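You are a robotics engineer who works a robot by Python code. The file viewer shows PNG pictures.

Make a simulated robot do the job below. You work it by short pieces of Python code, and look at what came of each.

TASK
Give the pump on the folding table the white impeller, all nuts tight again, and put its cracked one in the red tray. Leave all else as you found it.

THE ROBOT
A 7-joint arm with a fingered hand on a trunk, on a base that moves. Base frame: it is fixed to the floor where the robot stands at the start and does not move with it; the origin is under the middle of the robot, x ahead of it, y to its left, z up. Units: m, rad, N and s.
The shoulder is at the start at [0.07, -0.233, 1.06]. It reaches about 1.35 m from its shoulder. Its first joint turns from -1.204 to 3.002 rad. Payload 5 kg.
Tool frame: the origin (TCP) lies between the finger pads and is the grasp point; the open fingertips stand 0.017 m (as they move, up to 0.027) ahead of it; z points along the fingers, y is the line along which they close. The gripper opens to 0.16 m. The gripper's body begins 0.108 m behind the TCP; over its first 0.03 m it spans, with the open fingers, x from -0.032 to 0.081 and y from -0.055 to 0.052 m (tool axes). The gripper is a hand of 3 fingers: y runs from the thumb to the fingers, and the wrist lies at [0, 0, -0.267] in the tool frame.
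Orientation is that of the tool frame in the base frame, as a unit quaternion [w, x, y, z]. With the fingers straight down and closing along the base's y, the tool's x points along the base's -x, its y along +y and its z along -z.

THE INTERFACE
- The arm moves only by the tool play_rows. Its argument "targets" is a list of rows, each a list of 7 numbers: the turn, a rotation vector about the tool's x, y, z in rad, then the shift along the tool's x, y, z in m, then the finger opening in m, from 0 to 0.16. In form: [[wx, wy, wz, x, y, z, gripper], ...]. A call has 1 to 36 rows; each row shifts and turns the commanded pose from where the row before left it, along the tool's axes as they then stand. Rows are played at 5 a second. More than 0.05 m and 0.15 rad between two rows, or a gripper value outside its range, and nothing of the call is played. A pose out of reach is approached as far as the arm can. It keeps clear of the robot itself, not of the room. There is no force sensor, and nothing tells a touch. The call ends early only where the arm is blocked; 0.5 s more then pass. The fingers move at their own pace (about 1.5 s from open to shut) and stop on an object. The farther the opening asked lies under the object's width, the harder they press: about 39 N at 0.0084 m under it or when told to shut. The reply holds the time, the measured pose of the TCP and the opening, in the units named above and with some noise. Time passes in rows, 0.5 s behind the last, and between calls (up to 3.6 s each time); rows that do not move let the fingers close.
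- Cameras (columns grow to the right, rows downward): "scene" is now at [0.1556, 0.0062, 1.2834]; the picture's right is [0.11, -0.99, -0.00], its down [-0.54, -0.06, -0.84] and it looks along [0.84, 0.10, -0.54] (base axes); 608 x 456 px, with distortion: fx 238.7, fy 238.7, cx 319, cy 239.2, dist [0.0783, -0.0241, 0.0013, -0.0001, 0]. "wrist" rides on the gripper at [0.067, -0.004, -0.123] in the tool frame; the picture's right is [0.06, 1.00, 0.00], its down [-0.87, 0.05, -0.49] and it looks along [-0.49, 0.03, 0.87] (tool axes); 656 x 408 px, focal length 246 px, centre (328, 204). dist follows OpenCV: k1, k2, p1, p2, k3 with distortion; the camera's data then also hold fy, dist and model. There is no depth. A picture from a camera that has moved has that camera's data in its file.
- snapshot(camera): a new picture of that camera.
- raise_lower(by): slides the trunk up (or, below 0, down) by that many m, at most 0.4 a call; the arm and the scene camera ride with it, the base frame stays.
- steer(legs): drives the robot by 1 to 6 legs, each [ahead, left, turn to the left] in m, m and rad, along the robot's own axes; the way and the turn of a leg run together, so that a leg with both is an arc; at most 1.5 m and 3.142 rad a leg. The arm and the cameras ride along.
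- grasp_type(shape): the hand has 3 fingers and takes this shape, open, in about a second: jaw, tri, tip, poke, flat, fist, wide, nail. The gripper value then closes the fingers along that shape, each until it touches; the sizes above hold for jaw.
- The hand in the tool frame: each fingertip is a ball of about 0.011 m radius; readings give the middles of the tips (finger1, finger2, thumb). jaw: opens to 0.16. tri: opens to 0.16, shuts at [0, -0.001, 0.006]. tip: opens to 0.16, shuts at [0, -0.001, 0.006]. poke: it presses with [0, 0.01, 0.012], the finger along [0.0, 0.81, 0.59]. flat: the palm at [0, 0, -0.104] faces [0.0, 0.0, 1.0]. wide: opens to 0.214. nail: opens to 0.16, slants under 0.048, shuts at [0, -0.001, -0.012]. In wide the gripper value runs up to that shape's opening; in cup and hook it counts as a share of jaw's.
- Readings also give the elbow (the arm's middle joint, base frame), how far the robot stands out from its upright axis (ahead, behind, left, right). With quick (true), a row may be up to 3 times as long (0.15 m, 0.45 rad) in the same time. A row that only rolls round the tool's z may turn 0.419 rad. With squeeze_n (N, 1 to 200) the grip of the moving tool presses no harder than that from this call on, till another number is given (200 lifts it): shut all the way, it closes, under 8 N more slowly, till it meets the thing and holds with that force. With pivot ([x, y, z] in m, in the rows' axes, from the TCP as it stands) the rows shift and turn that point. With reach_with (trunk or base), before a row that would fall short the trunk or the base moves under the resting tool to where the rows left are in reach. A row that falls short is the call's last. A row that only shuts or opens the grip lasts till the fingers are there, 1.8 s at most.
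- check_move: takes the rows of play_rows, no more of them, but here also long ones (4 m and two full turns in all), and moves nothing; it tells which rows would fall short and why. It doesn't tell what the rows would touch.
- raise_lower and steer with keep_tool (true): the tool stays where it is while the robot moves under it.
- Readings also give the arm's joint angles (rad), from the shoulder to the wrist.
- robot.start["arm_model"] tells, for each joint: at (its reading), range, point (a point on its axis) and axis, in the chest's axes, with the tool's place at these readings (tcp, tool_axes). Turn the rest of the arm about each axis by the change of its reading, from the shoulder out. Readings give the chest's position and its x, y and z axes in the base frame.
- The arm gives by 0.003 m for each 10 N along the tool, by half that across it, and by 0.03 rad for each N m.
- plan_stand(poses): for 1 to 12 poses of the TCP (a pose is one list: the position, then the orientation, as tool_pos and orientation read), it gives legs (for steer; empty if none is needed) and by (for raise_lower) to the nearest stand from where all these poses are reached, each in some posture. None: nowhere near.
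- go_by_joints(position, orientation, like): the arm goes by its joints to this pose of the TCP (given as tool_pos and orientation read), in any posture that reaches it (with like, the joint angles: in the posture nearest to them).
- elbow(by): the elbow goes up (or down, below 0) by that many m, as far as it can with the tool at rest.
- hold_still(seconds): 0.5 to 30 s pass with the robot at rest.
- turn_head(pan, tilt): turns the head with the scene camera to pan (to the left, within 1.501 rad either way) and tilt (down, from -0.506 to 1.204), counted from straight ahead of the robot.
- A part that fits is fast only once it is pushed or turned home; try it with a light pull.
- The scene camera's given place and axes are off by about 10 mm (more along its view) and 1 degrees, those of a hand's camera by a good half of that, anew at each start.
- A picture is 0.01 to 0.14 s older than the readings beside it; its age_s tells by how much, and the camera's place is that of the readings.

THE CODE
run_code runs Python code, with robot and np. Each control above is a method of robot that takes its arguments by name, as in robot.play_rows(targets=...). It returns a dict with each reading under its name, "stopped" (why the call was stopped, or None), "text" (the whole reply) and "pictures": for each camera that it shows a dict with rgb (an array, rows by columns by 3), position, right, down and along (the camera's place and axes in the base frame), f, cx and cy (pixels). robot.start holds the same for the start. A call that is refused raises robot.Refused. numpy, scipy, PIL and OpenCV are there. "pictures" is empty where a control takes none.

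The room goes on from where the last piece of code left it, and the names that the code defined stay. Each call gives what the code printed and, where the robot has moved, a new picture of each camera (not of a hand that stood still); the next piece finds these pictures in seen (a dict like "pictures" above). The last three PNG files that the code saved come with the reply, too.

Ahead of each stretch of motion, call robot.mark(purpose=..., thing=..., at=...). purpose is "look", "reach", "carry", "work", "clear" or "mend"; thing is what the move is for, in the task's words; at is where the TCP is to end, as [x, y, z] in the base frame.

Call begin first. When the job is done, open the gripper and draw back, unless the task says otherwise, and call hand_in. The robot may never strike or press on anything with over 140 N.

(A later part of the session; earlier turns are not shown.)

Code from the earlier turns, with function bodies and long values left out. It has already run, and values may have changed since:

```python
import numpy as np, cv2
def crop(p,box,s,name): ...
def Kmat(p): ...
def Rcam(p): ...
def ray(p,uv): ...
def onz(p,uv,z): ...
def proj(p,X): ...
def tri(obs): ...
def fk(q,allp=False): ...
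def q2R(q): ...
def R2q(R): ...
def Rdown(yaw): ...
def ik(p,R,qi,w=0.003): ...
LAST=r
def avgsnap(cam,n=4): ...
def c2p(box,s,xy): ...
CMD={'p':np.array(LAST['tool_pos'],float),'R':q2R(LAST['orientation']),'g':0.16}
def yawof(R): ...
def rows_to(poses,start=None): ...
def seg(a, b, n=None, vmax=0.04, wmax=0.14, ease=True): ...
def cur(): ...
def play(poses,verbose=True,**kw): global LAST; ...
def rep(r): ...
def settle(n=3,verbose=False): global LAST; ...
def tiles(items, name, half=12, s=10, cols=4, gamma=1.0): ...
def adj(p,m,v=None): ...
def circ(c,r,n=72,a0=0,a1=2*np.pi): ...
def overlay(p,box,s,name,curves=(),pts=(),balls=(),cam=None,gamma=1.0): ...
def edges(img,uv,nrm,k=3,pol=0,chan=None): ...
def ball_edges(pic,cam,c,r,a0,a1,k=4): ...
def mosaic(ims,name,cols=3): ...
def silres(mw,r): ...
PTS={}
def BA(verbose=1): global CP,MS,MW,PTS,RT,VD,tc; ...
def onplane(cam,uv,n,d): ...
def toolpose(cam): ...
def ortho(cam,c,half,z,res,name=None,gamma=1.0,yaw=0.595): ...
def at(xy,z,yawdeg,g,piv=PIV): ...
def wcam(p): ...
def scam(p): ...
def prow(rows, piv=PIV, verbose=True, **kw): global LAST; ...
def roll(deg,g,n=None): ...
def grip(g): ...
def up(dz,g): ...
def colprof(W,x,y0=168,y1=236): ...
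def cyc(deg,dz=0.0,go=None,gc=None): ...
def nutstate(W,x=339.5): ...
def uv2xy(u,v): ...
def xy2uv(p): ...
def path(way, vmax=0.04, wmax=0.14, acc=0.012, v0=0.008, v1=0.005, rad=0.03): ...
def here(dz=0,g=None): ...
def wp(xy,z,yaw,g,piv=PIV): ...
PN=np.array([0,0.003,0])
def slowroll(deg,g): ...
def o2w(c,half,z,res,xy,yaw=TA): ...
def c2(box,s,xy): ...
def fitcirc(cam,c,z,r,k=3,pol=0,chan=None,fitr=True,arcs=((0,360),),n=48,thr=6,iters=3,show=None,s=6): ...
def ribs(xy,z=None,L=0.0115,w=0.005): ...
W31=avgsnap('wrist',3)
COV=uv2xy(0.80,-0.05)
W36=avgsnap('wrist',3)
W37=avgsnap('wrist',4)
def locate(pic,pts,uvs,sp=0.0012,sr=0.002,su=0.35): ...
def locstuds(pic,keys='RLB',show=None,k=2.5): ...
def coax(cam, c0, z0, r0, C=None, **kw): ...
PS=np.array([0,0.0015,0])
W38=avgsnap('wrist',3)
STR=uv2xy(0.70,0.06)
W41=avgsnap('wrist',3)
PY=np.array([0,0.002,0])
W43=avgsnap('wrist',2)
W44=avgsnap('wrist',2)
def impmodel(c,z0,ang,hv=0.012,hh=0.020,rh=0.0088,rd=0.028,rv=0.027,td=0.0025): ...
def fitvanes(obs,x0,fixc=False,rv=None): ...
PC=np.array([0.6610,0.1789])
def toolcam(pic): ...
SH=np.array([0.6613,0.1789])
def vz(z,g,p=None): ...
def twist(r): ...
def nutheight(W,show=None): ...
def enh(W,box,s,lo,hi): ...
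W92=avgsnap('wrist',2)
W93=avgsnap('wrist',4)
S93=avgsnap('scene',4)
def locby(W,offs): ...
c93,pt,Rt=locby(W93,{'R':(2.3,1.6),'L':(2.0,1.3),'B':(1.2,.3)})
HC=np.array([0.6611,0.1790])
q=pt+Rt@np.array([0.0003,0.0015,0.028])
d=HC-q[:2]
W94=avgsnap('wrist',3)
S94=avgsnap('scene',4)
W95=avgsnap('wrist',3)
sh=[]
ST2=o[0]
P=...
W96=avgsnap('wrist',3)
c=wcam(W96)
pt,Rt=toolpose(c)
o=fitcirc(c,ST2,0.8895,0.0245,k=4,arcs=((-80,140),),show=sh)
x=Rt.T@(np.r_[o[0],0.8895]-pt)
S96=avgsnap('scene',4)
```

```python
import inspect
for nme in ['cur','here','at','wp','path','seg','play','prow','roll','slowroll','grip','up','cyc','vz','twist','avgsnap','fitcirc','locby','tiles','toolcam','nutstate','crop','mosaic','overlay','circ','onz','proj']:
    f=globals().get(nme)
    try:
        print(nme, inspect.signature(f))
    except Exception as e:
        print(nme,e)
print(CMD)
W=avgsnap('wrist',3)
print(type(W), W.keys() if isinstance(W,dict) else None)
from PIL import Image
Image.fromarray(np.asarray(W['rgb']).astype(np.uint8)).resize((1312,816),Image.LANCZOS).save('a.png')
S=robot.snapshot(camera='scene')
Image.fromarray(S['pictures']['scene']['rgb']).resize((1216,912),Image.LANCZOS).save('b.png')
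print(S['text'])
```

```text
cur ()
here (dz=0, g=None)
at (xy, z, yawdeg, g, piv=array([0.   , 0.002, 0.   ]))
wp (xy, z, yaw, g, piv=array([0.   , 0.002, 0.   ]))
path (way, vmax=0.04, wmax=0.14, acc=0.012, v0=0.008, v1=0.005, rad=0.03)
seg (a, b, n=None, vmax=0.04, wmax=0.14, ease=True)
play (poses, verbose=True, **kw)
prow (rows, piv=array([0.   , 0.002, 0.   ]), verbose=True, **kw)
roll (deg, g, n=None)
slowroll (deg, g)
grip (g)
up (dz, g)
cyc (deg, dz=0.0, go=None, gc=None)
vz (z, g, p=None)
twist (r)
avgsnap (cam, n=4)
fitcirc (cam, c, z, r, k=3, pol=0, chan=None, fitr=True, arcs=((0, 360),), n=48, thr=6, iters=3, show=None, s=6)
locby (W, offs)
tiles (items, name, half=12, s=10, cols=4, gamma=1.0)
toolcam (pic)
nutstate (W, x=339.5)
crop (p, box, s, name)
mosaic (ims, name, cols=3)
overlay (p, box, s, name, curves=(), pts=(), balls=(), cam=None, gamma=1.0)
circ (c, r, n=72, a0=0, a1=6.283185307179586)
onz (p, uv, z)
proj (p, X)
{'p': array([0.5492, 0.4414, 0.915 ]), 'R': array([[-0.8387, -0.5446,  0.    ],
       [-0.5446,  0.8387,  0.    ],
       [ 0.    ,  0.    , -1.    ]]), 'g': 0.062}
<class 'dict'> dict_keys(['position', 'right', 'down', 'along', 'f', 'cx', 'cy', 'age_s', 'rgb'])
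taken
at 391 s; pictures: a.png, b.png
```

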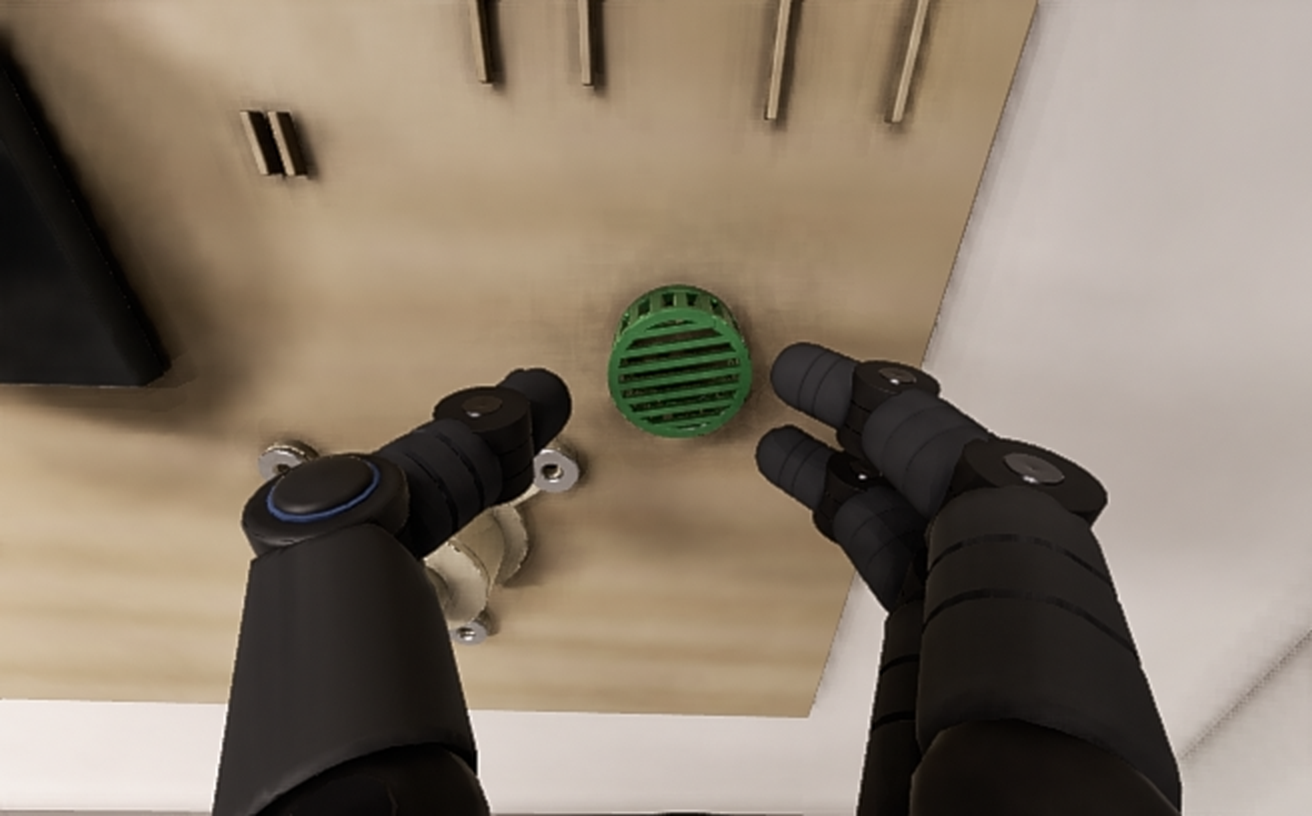

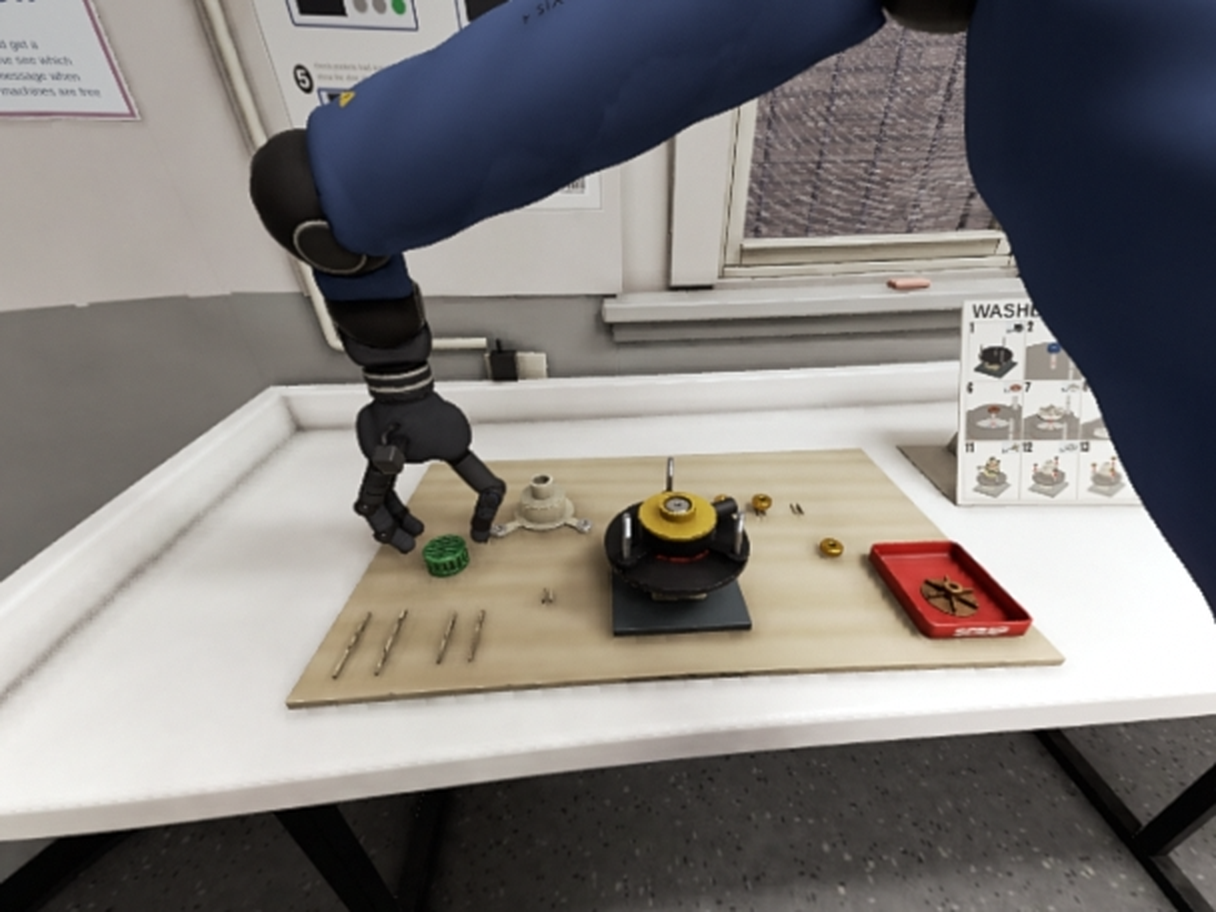

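```python
print(here()); print(cur()); print(at((0.55,0.44),0.9,33,0.05,PS)); print(wp((0.55,0.44),0.9,33,0.05,PS))
print(PS,PN)
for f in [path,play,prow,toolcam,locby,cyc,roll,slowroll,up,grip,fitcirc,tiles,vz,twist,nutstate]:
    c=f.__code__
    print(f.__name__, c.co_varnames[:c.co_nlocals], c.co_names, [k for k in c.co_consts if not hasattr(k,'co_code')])
tcW=toolcam(W)
print({k:v for k,v in tcW.items() if k!='rgb'})
```

```text
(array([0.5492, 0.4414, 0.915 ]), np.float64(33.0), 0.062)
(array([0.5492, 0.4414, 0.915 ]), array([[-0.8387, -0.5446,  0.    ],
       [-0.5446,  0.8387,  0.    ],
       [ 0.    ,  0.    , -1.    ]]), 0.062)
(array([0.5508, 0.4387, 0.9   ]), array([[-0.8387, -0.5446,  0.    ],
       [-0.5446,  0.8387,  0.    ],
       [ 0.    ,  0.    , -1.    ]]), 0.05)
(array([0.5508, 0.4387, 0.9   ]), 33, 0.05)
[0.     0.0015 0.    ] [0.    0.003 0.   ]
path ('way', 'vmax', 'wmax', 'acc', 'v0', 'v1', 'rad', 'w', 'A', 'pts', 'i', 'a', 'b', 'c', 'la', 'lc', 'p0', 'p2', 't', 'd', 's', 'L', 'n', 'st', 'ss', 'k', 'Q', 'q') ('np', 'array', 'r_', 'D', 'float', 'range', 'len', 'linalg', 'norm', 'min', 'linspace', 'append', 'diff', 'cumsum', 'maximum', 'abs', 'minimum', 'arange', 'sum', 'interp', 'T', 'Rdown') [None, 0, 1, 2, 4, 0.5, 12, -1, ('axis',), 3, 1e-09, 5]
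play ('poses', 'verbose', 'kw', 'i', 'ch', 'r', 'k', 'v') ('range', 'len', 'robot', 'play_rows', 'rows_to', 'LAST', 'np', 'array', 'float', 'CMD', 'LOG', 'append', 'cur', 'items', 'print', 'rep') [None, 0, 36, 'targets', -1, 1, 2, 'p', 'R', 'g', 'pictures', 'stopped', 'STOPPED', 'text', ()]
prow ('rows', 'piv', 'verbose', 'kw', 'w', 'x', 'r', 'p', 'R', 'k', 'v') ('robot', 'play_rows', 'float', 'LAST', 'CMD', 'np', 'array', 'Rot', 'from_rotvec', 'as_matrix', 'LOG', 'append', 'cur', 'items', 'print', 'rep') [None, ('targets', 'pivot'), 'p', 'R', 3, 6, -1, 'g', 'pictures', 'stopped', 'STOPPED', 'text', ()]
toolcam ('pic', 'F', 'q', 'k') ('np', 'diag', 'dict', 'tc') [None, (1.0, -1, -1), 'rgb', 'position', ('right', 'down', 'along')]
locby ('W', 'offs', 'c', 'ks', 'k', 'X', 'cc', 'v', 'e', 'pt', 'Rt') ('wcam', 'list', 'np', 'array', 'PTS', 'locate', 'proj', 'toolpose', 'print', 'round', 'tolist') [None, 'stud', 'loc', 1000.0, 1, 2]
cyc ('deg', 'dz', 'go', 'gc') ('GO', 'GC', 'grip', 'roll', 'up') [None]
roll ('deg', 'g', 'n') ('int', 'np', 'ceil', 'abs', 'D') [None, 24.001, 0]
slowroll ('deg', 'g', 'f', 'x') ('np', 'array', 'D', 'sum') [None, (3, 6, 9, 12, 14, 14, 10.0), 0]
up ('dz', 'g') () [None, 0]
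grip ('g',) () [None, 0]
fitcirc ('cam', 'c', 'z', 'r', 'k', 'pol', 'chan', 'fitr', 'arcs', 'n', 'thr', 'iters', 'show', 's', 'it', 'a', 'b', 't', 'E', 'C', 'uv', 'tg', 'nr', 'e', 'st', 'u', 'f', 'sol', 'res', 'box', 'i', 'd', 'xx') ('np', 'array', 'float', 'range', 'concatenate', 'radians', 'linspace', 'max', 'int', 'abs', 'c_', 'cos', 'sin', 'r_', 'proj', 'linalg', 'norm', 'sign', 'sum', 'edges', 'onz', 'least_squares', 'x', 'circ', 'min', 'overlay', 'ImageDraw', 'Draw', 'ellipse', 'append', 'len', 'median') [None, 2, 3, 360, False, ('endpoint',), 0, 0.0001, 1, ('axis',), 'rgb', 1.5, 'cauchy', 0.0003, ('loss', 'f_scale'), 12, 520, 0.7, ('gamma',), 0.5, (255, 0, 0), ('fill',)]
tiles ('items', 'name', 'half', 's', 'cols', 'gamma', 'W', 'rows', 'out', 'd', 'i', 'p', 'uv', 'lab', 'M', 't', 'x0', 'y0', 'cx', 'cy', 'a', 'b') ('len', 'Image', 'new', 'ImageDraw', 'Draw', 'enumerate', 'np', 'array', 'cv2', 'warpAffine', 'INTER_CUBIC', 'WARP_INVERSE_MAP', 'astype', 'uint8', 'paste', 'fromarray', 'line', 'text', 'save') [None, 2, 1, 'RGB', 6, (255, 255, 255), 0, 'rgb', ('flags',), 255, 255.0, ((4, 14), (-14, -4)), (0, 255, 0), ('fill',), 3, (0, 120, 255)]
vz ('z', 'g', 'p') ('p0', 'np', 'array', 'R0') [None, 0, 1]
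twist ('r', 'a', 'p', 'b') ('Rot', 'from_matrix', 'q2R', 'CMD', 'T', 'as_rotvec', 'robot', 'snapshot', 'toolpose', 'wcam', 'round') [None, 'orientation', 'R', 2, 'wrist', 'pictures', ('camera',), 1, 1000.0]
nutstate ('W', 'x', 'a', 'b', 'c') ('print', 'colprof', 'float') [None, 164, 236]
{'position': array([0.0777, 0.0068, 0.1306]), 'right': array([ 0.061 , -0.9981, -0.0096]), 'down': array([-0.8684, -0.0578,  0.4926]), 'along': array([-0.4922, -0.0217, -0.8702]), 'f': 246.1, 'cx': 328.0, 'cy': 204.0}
at 391 s; pictures: none, as the robot has not moved
```

```python
tcW=toolcam(W)
res=fitcirc(tcW,(0.004,-0.004),-0.022,0.0245,k=3,arcs=((60,300),),show='a.png')
print(res)
r=robot.hold_still if False else None
print(LAST['tool_pos'] if 'tool_pos' in LAST else LAST.keys())
```

```text
Traceback (most recent call last):
  File "code103", line 2, in <module>
    res=fitcirc(tcW,(0.004,-0.004),-0.022,0.0245,k=3,arcs=((60,300),),show='a.png')
  File "code41", line 22, in fitcirc
    show.append(i)
    ^^^^^^^^^^^
AttributeError: 'str' object has no attribute 'append'
at 391 s; pictures: none, as the robot has not moved
```

```python
sh=[]
res=fitcirc(tcW,(0.004,-0.004),-0.022,0.0245,k=3,arcs=((60,300),),show=sh)
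print(res)
mosaic(sh,'a.png',cols=1)
print({k:v for k,v in LAST.items() if k not in('pictures','text')})
```

```text
(array([ 0.004, -0.004]), np.float64(0.024664870377867888), 32, 0.0002416005219332308)
{'stopped': None, 't': 390.8, 'tool_pos': [0.5506, 0.4407, 0.9132], 'orientation': [0.004, -0.28, 0.96, 0.0], 'gripper_width': 0.0605, 'shape': 'jaw', 'fingertips': [[0.0152, 0.0416, 0.0054], [-0.0148, 0.0409, 0.0066], [-0.0008, -0.0421, 0.0055]], 'joint angles': [2.258, 0.003, -1.939, 1.768, -1.075, 0.593, 1.817], 'elbow': [0.6801, 0.0423, 1.4033], "joints allow a turn about the tool's z of": [1.222, -3.665], 'trunk travel left (down, up)': [-0.45, 0.49], 'robot x, y, heading': [0.1424, -0.0841, 0.592], 'stands out': [0.691, 0.28, 0.289, 0.313], 'chest position': [0.1469, -0.0823, 1.0602], 'chest axes': [[0.8271, 0.562, -0.0043], [-0.562, 0.8271, 0.0011], [0.0042, 0.0015, 1.0]], 'head pan, tilt': [-0.059, 0.569]}
at 391 s; pictures: a.png
```

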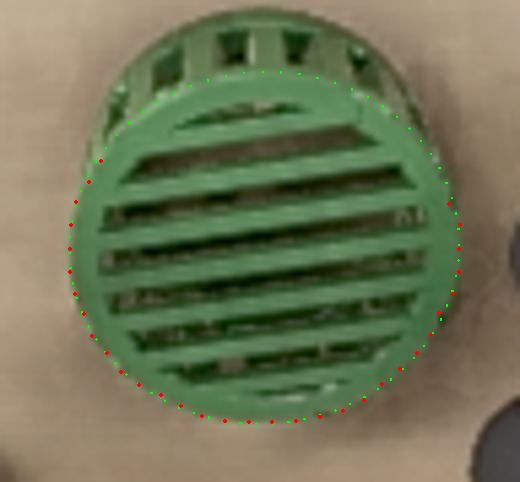

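```python
robot.mark(purpose='reach',thing='green strainer',at=[0.546,0.441,0.889])
rows=[[0,0,0,0.002,0.0012,0.005,0.062],[0,0,0,0.002,0.0013,0.008,0.058],[0,0,0,0,0,0.007,0.058],[0,0,0,0,0,0.004,0.058],grip(0.034)[0] if isinstance(grip(0.034)[0],list) else grip(0.034)]
print(rows)
r=prow(rows,piv=PS,squeeze_n=8)
W=avgsnap('wrist',3); tcW=toolcam(W)
sh=[]
res=fitcirc(tcW,(0.0,-0.0015),0.0015,0.0245,k=4,arcs=((130,230),(-40,40)),show=sh)
print(res)
mosaic(sh,'a.png',cols=1)
```

```text
[[0, 0, 0, 0.002, 0.0012, 0.005, 0.062], [0, 0, 0, 0.002, 0.0013, 0.008, 0.058], [0, 0, 0, 0, 0, 0.007, 0.058], [0, 0, 0, 0, 0, 0.004, 0.058], [0, 0, 0, 0, 0, 0, 0.034]]
t 393.2 pos [0.5449, 0.4423, 0.8889] yaw 32.5 err mm [ 0.4  0.9 -2.1] rot mrad [ 2. -8. -8.] w 0.0407 q [2.227, -0.005, -1.941, 1.782, -1.068, 0.557, 1.836] tips [[0.0148, 0.0312, 0.0053], [-0.0154, 0.0323, 0.0062], [-0.0006, -0.0314, 0.0043]]
(array([-0.0005, -0.0024]), np.float64(0.02487987110751012), 23, 0.00012820499958506384)
at 393 s; pictures: scene, wrist, a.png
```

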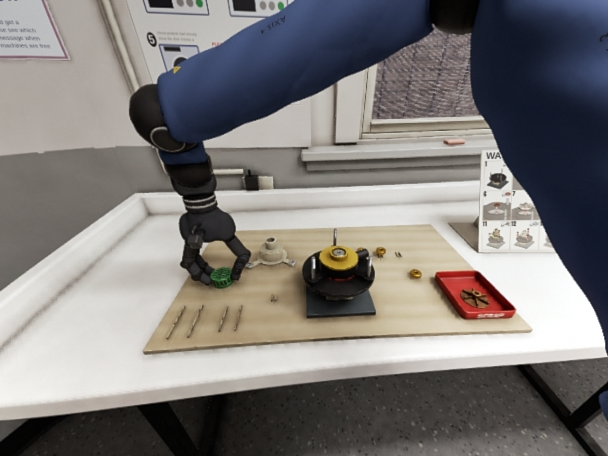

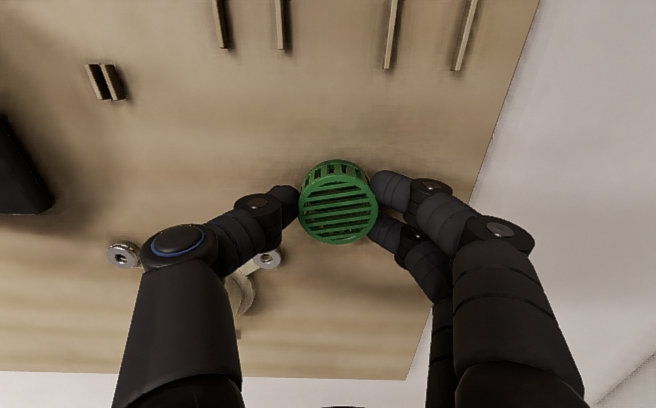

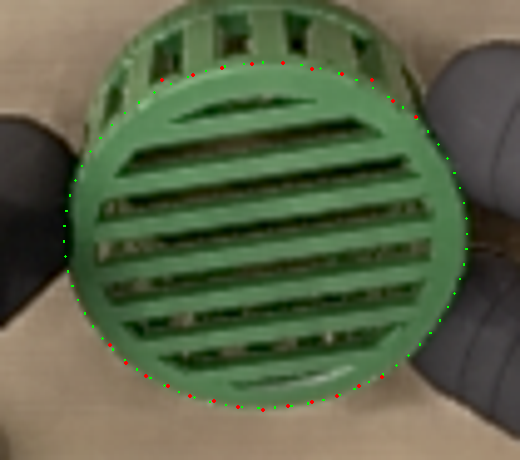

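```python
robot.mark(purpose='carry',thing='green strainer',at=[0.6611,0.179,0.998])
h=here()
way=[h,(h[0]+np.array([0,0,0.15]),30,0.034),wp(HC,1.056,20,0.034,PS),wp(HC,1.019,20,0.034,PS)]
way[1]=(np.array([h[0][0]+0.01,h[0][1]-0.02,1.056]),30,0.034)
P=path(way,vmax=0.036,acc=0.009,v0=0.006,v1=0.004,rad=0.04)
print(len(P)); print(np.array([p[0] for p in P]))
```

```text
17
[[0.5448 0.4407 0.8966]
 [0.5457 0.439  0.9107]
 [0.547  0.4362 0.9333]
 [0.5489 0.4325 0.9643]
 [0.551  0.4284 0.9981]
 [0.5538 0.4226 1.0315]
 [0.5636 0.4006 1.0537]
 [0.5773 0.3695 1.056 ]
 [0.591  0.3383 1.056 ]
 [0.6047 0.3071 1.056 ]
 [0.6184 0.2758 1.056 ]
 [0.6322 0.2446 1.056 ]
 [0.6459 0.2134 1.056 ]
 [0.6575 0.187  1.0515]
 [0.6616 0.1776 1.0351]
 [0.6616 0.1776 1.0228]
 [0.6616 0.1776 1.019 ]]
at 393 s; pictures: none, as the robot has not moved
```

```python
r=play(P,squeeze_n=8)
W=avgsnap('wrist',4); W60=W
c=wcam(W)
tiles([(W,proj(c,PTS['stud'+k])[0],k) for k in 'RLB'],'b.png',half=12,s=11)
tcW=toolcam(W); sh=[]
res=fitcirc(tcW,(0.0,-0.002),0.0015,0.0245,k=4,arcs=((130,230),(-40,40)),show=sh); print(res)
overlay(W,(220,90,460,300),5,'a.png',curves=[circ(np.r_[HC,0.983],0.020),circ(np.r_[HC,0.9705],0.0245)],cam=c)
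```

```text
t 397.0 pos [0.66, 0.1773, 1.018] yaw 20.0 err mm [-1.6 -0.3 -1. ] rot mrad [-6. -3.  1.] w 0.0412 q [2.468, 0.499, -1.955, 2.128, -1.227, 0.693, 1.843] tips [[0.0147, 0.0297, 0.0063], [-0.0154, 0.0323, 0.0062], [-0.0006, -0.0314, 0.0043]]
(array([-0.0003, -0.002 ]), np.float64(0.025222057080835917), 23, 0.00029681189628593535)
at 397 s; pictures: scene, wrist, b.png, a.png
```

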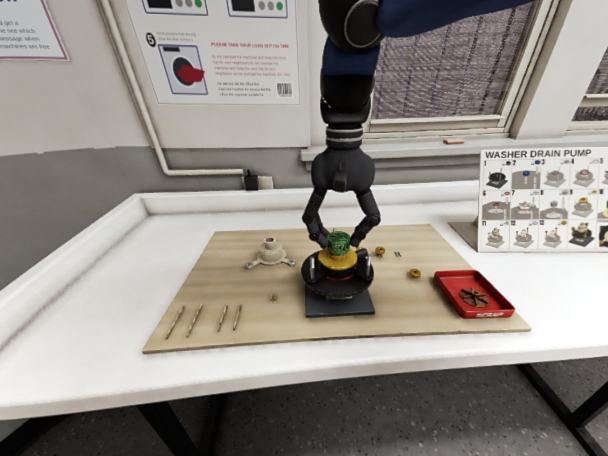

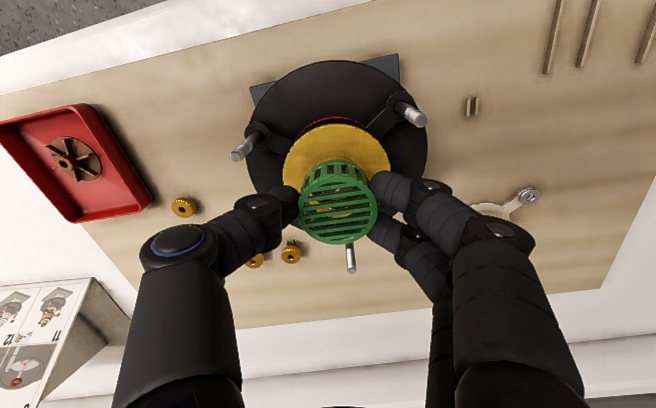

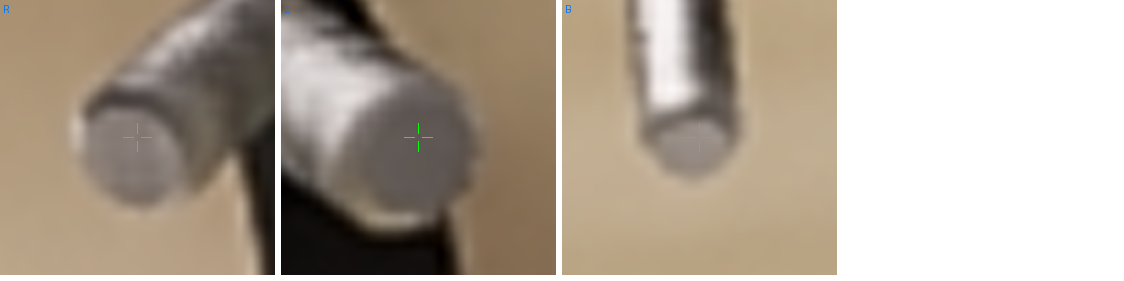

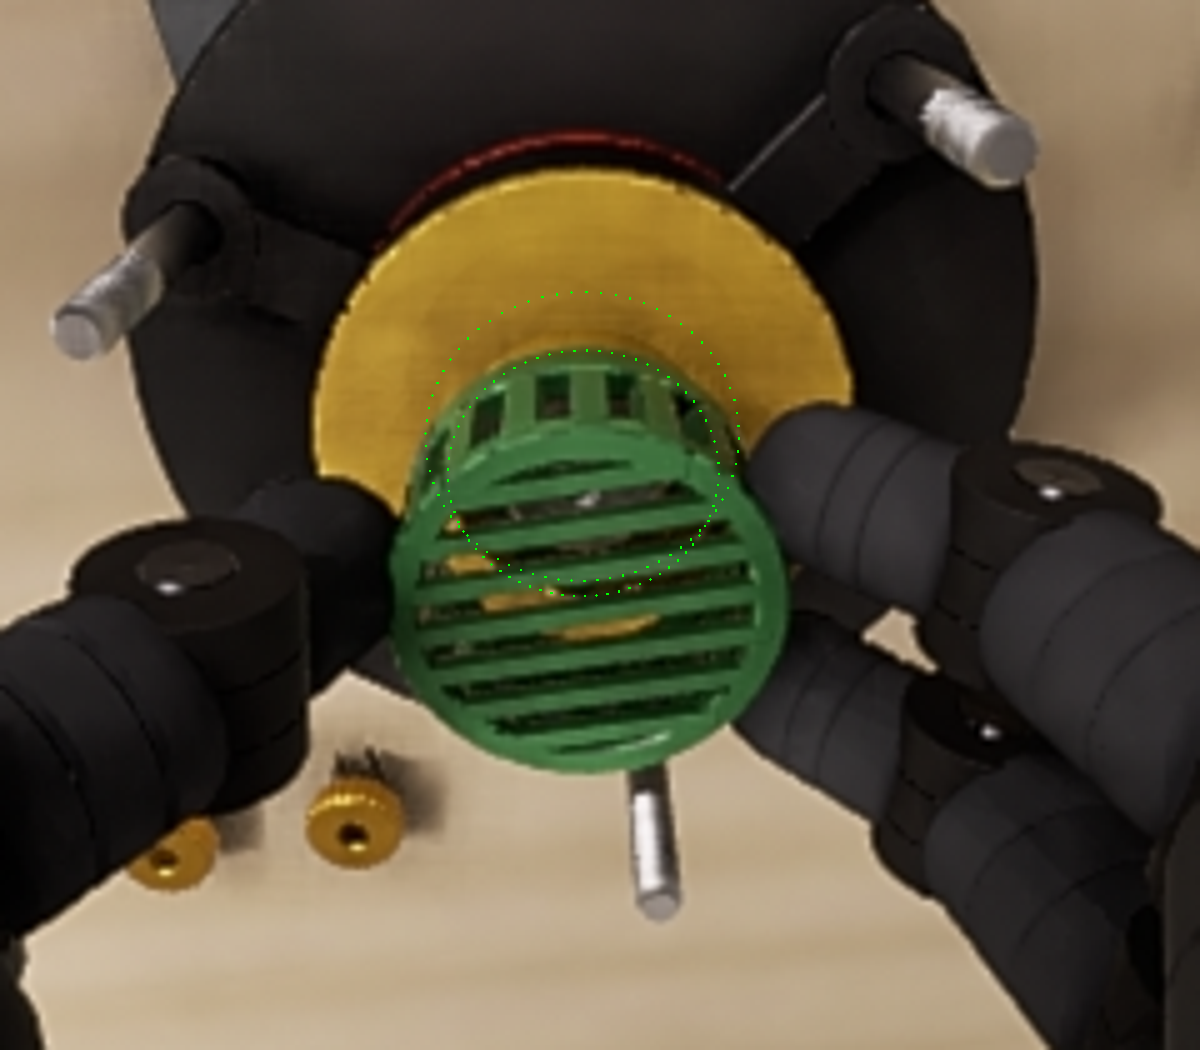

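```python
cam,pt,Rt=locby(W,{'R':(-0.4,1.7),'L':(-0.5,1.0),'B':(-0.55,1.2)})
print(pt,Rt)
# strainer bottom rim in tool frame
sh=[]
rb=fitcirc(tcW,(0.0,-0.002),-0.027,0.0245,k=3,fitr=False,arcs=((-55,55),),show=sh); print(rb)
top=pt+Rt@np.array([-0.0003,0.002,-0.0015]); bot=pt+Rt@np.array([rb[0][0],-rb[0][1],0.027])
print(top,bot,HC, 'err bottom mm',(bot[:2]-np.array(HC))*1000,(top[:2]-np.array(HC))*1000)
mosaic(sh,'a.png',cols=1)
```

```text
loc [-0.7  0.  -0.5  0.1  0.7 -0.8] [[-0.2, -0.3], [-0.0, 0.3], [0.3, -0.1]] [0.6614 0.177  1.0171] [ 0.0042 -0.0038 -1.    ]
[0.6614 0.177  1.0171] [[-0.9401 -0.3409  0.0042]
 [-0.3409  0.9401 -0.0038]
 [-0.0026 -0.005  -1.    ]]
(array([-0.001 , -0.0023]), 0.0245, 14, 7.198065972614451e-05)
[0.661  0.179  1.0186] [0.6616 0.1794 0.9901] [0.6611 0.179 ] err bottom mm [0.4951 0.3641] [-0.1392 -0.0499]
at 397 s; pictures: a.png
```

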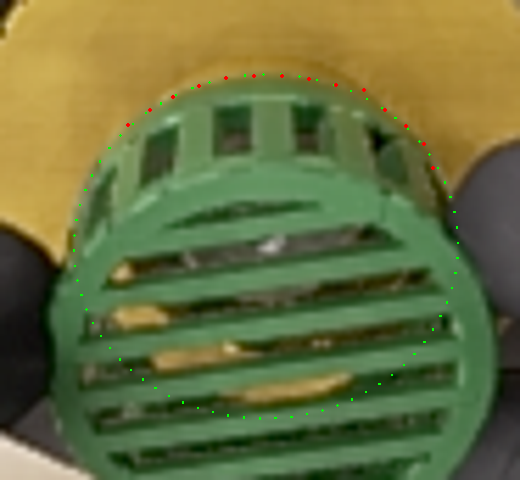

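```python
rows=[[0,0,0,0,0,d,0.034] for d in (0.003,0.004,0.004,0.004,0.003,0.002,0.001)]
r=prow(rows,piv=PS,squeeze_n=8)
W=avgsnap('wrist',4); W61=W
c=wcam(W)
tiles([(W,proj(c,PTS['stud'+k])[0],k) for k in 'RLB'],'b.png',half=12,s=11)
tcW=toolcam(W); sh=[]
res=fitcirc(tcW,(0.0,-0.002),0.0015,0.0245,k=4,arcs=((130,230),(-40,40)),show=sh); print(res)
overlay(W,(220,90,460,300),5,'a.png',curves=[circ(np.r_[HC,0.9995],0.0245),circ(np.r_[HC,0.9705],0.0245)],cam=c)
```

```text
t 398.6 pos [0.6615, 0.1772, 0.998] yaw 20.0 err mm [-0.1 -0.4 -0. ] rot mrad [-5. -5.  1.] w 0.0412 q [2.445, 0.497, -1.967, 2.145, -1.206, 0.658, 1.861] tips [[0.0147, 0.0297, 0.0063], [-0.0151, 0.0309, 0.0067], [-0.0006, -0.0314, 0.0043]]
(array([-0.0015, -0.0022]), np.float64(0.02536417166217925), 22, 0.00028347050034302837)
at 399 s; pictures: scene, wrist, b.png, a.png
```

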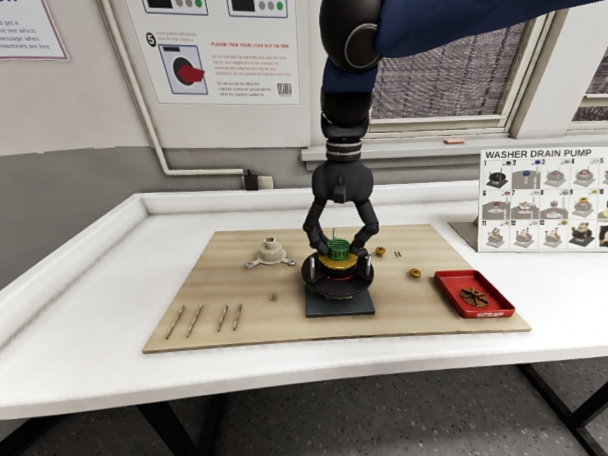

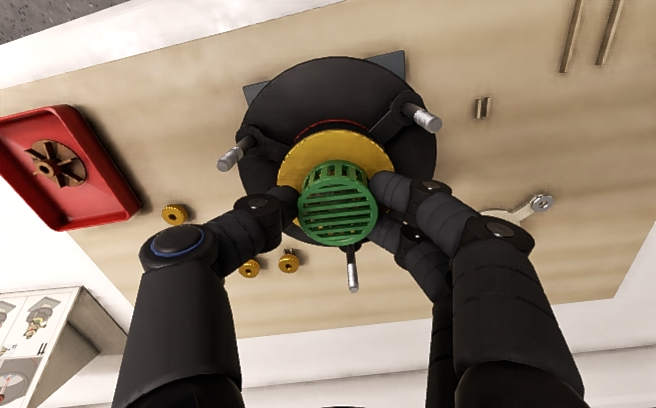

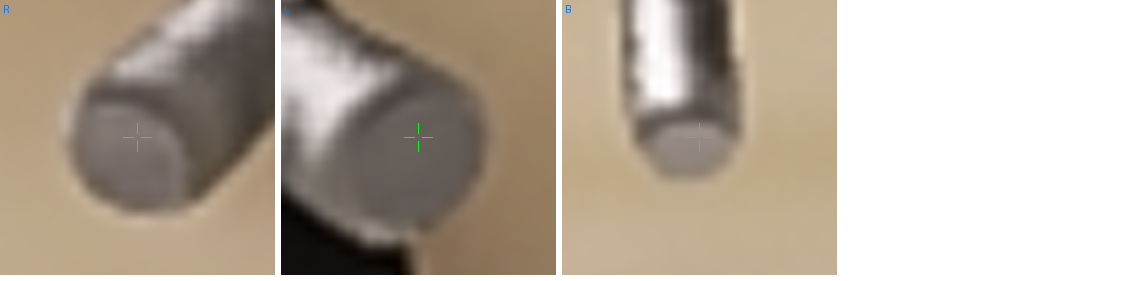

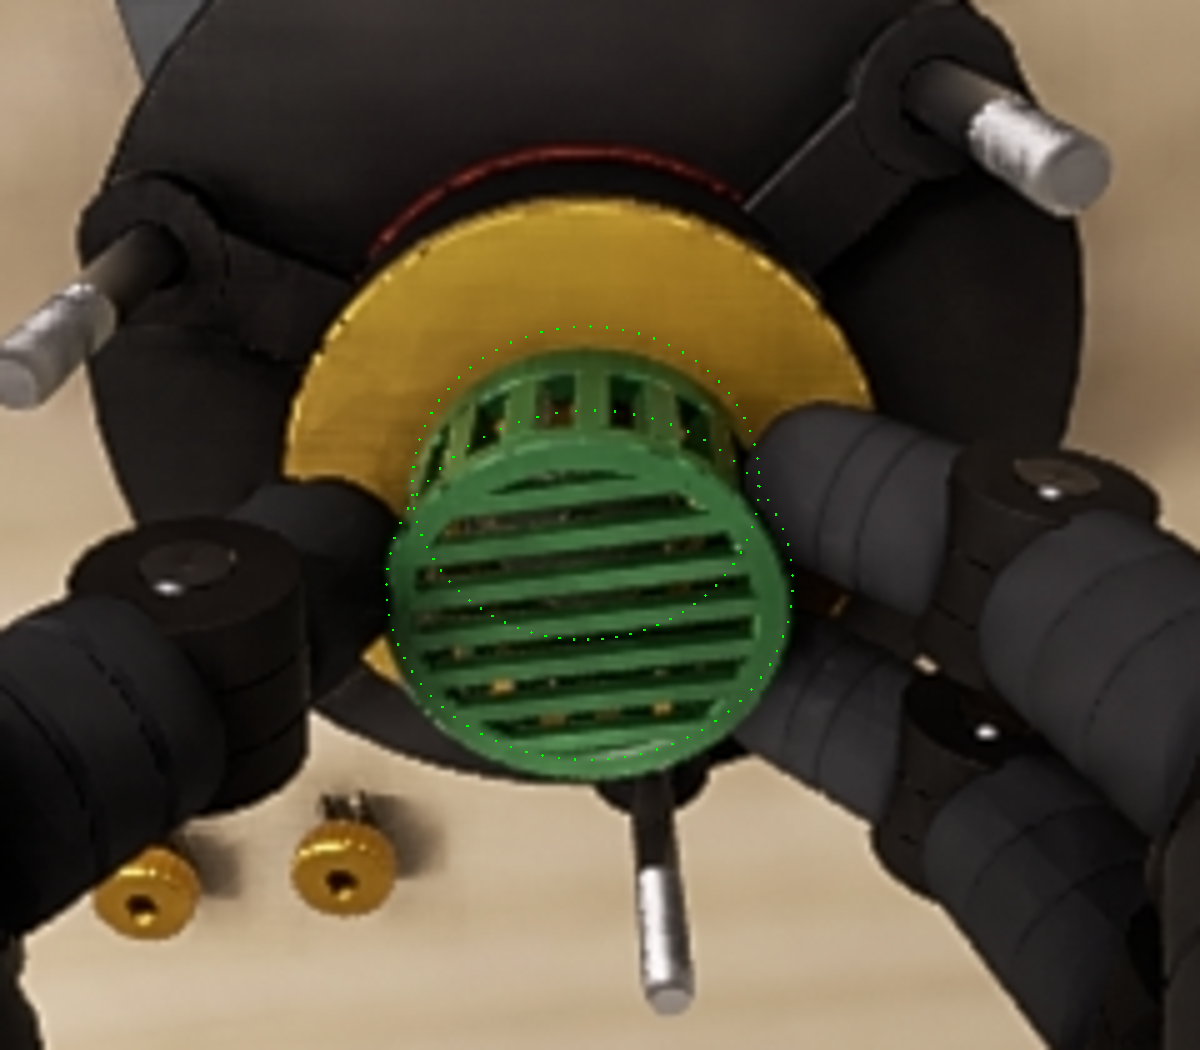

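```python
cam,pt,Rt=locby(W,{'R':(-0.8,1.8),'L':(-0.5,1.6),'B':(-0.8,1.4)})
overlay(W,(220,90,460,300),4,'a.png',curves=[circ(np.r_[HC,0.9995],0.0245),circ(np.r_[HC,0.9705],0.0245)],cam=cam)
sh=[]
for nm in ['W37','W38']:
    Wx=globals()[nm]; print(nm,toolpose(wcam(Wx))[0])
crop(W37,(220,90,460,300),4,'b.png')
crop(W38,(220,90,460,300),4,'c.png')
print(fitcirc(cam,HC,0.9995,0.0245,k=4,fitr=True,arcs=((0,60),(170,230)),show=sh))
print(fitcirc(cam,HC,0.9705,0.0245,k=4,fitr=False,arcs=((150,250),),show=sh))
```

```text
loc [-0.8  0.  -0.6  0.1  0.3  0.2] [[-0.1, -0.2], [-0.1, 0.1], [0.3, -0.0]] [0.6629 0.1775 0.9963] [ 0.0047 -0.004  -1.    ]
W37 [0.6633 0.1765 1.0342]
W38 [0.6625 0.1782 0.9974]
(array([0.6636, 0.1781]), np.float64(0.025677172183197556), 15, 0.00023102950209964376)
(array([0.6625, 0.1803]), 0.0245, 13, 0.00011220652819085575)
at 399 s; pictures: a.png, b.png, c.png
```

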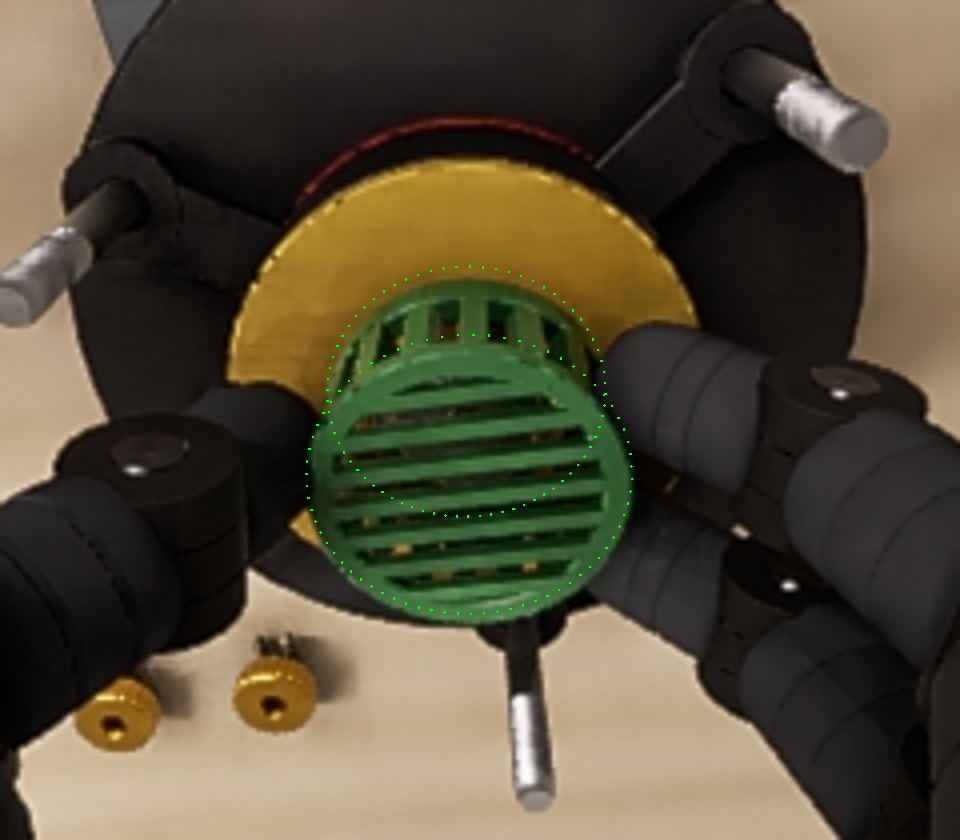

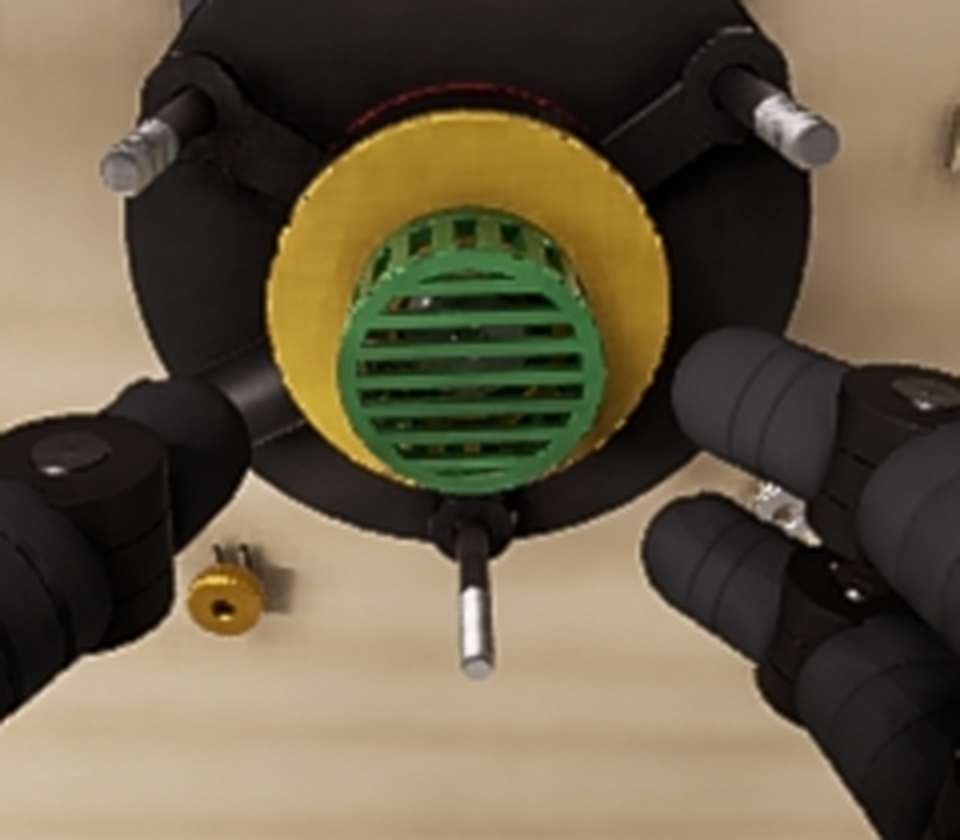

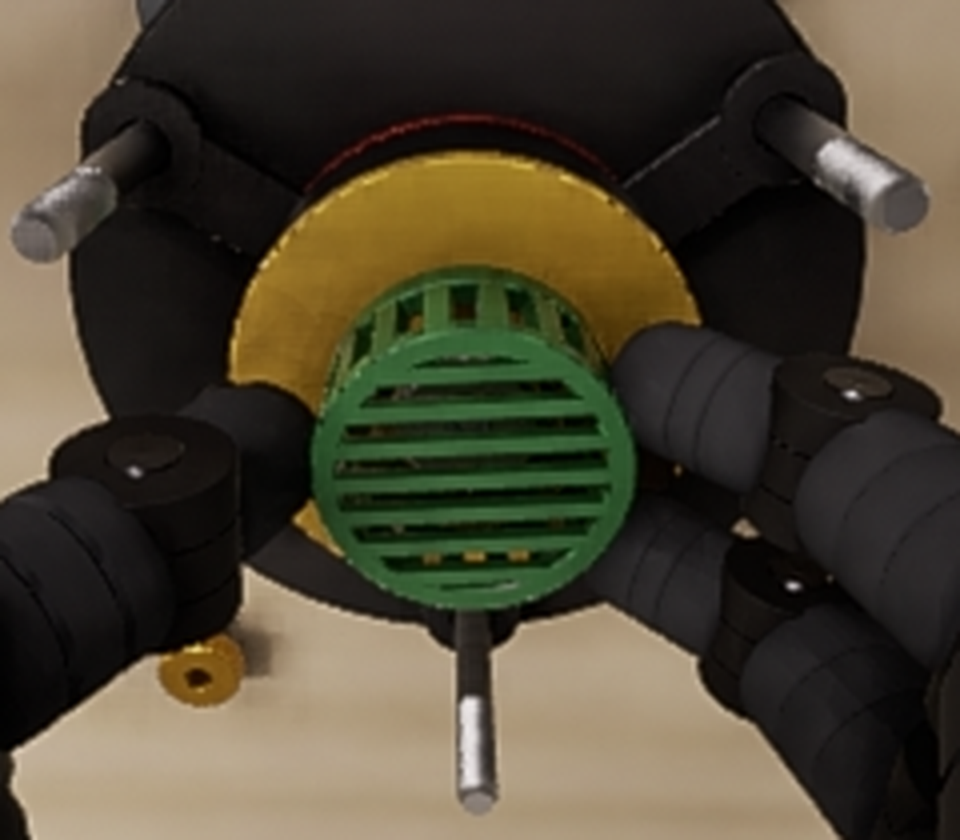

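```python
robot.mark(purpose='clear',thing='green strainer',at=[0.661,0.179,1.035])
rows=[[0,0,0,0,0,0,0.060],[0,0,0,0,0,-0.006,0.060],[0,0,0,0,0,-0.014,0.060],[0,0,0,0,0,-0.016,0.060]]
r=prow(rows,piv=PS)
W=avgsnap('wrist',4); W62=W
c=wcam(W)
tiles([(W,proj(c,PTS['stud'+k])[0],k) for k in 'RLB'],'b.png',half=12,s=11)
crop(W,(220,90,460,300),4,'a.png')
```

```text
t 401.1 pos [0.6611, 0.1781, 1.0332] yaw 20.0 err mm [-0.5  0.5 -0.8] rot mrad [-3. -5.  1.] w 0.0591 q [2.489, 0.497, -1.957, 2.114, -1.232, 0.717, 1.829] tips [[0.0152, 0.0401, 0.0065], [-0.0152, 0.0403, 0.0057], [-0.001, -0.0417, 0.0046]]
at 401 s; pictures: scene, wrist, b.png, a.png
```

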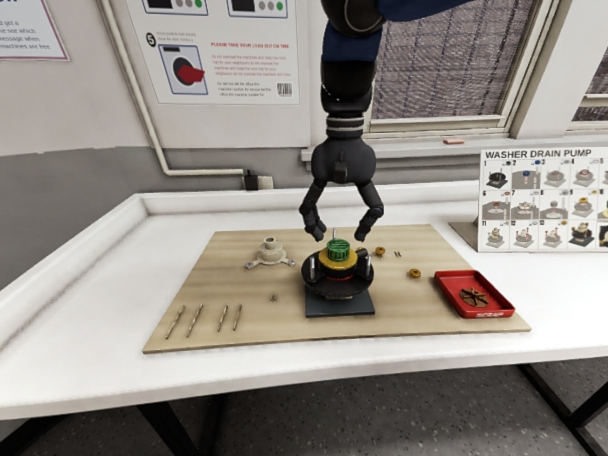

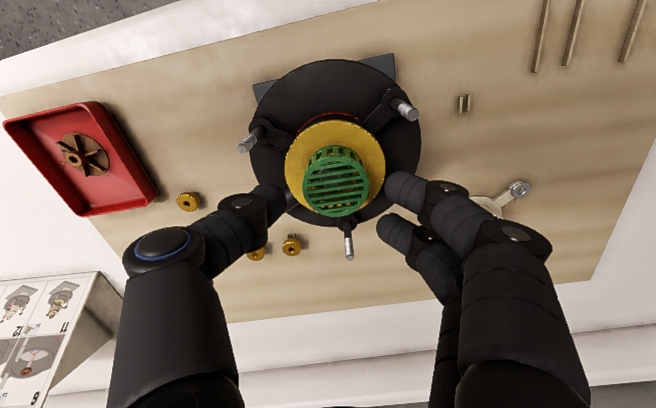

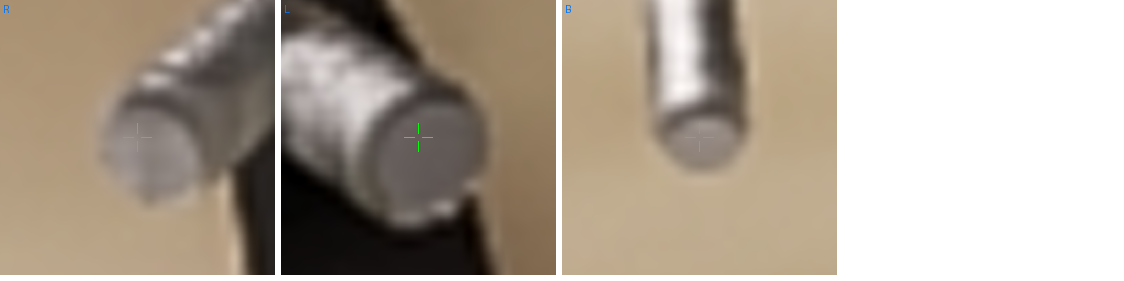

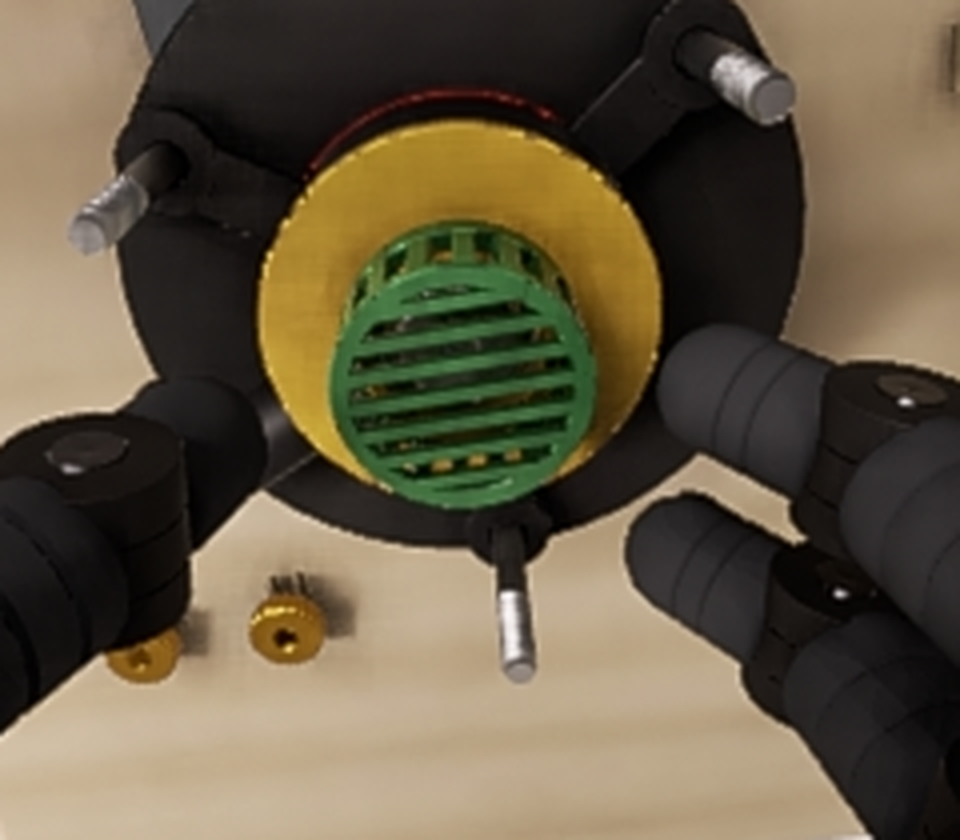

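```python
robot.mark(purpose='reach',thing='pump cover',at=[COV[0],COV[1],0.919])
h=here()
way=[h,(h[0]+np.array([0.004,0.03,0.022]),22,0.058),wp(np.array(COV)+np.array([-0.005,-0.04]),1.04,33,0.05,PN),wp(COV,0.99,35,0.048,PN),wp(COV,0.942,35,0.046,PN)]
P=path(way,vmax=0.04,acc=0.012,v0=0.012,v1=0.005,rad=0.04)
print(np.array([p[0] for p in P]))
r=play(P)
W=avgsnap('wrist',4); W63=W
crop(W,(200,80,480,320),4,'a.png')
crop(W36,(200,80,480,320),4,'b.png')
crop(W31,(200,80,480,320),4,'c.png')
```

```text
[[0.6628 0.1866 1.0406]
 [0.6654 0.206  1.0509]
 [0.6699 0.239  1.0527]
 [0.675  0.2758 1.049 ]
 [0.68   0.3125 1.0453]
 [0.685  0.3489 1.0393]
 [0.6892 0.3801 1.02  ]
 [0.6917 0.4    0.9889]
 [0.6923 0.4045 0.9625]
 [0.6923 0.4045 0.9467]
 [0.6923 0.4045 0.942 ]]
t 403.8 pos [0.6918, 0.4063, 0.9408] yaw 34.8 err mm [-0.5  1.8 -1.2] rot mrad [-1. -4. -3.] w 0.0463 q [2.272, 0.134, -2.049, 1.686, -1.126, 0.641, 1.517] tips [[0.0155, 0.033, 0.0056], [-0.0149, 0.0347, 0.0049], [0.0001, -0.0355, 0.0045]]
at 404 s; pictures: scene, wrist, a.png, b.png, c.png
```

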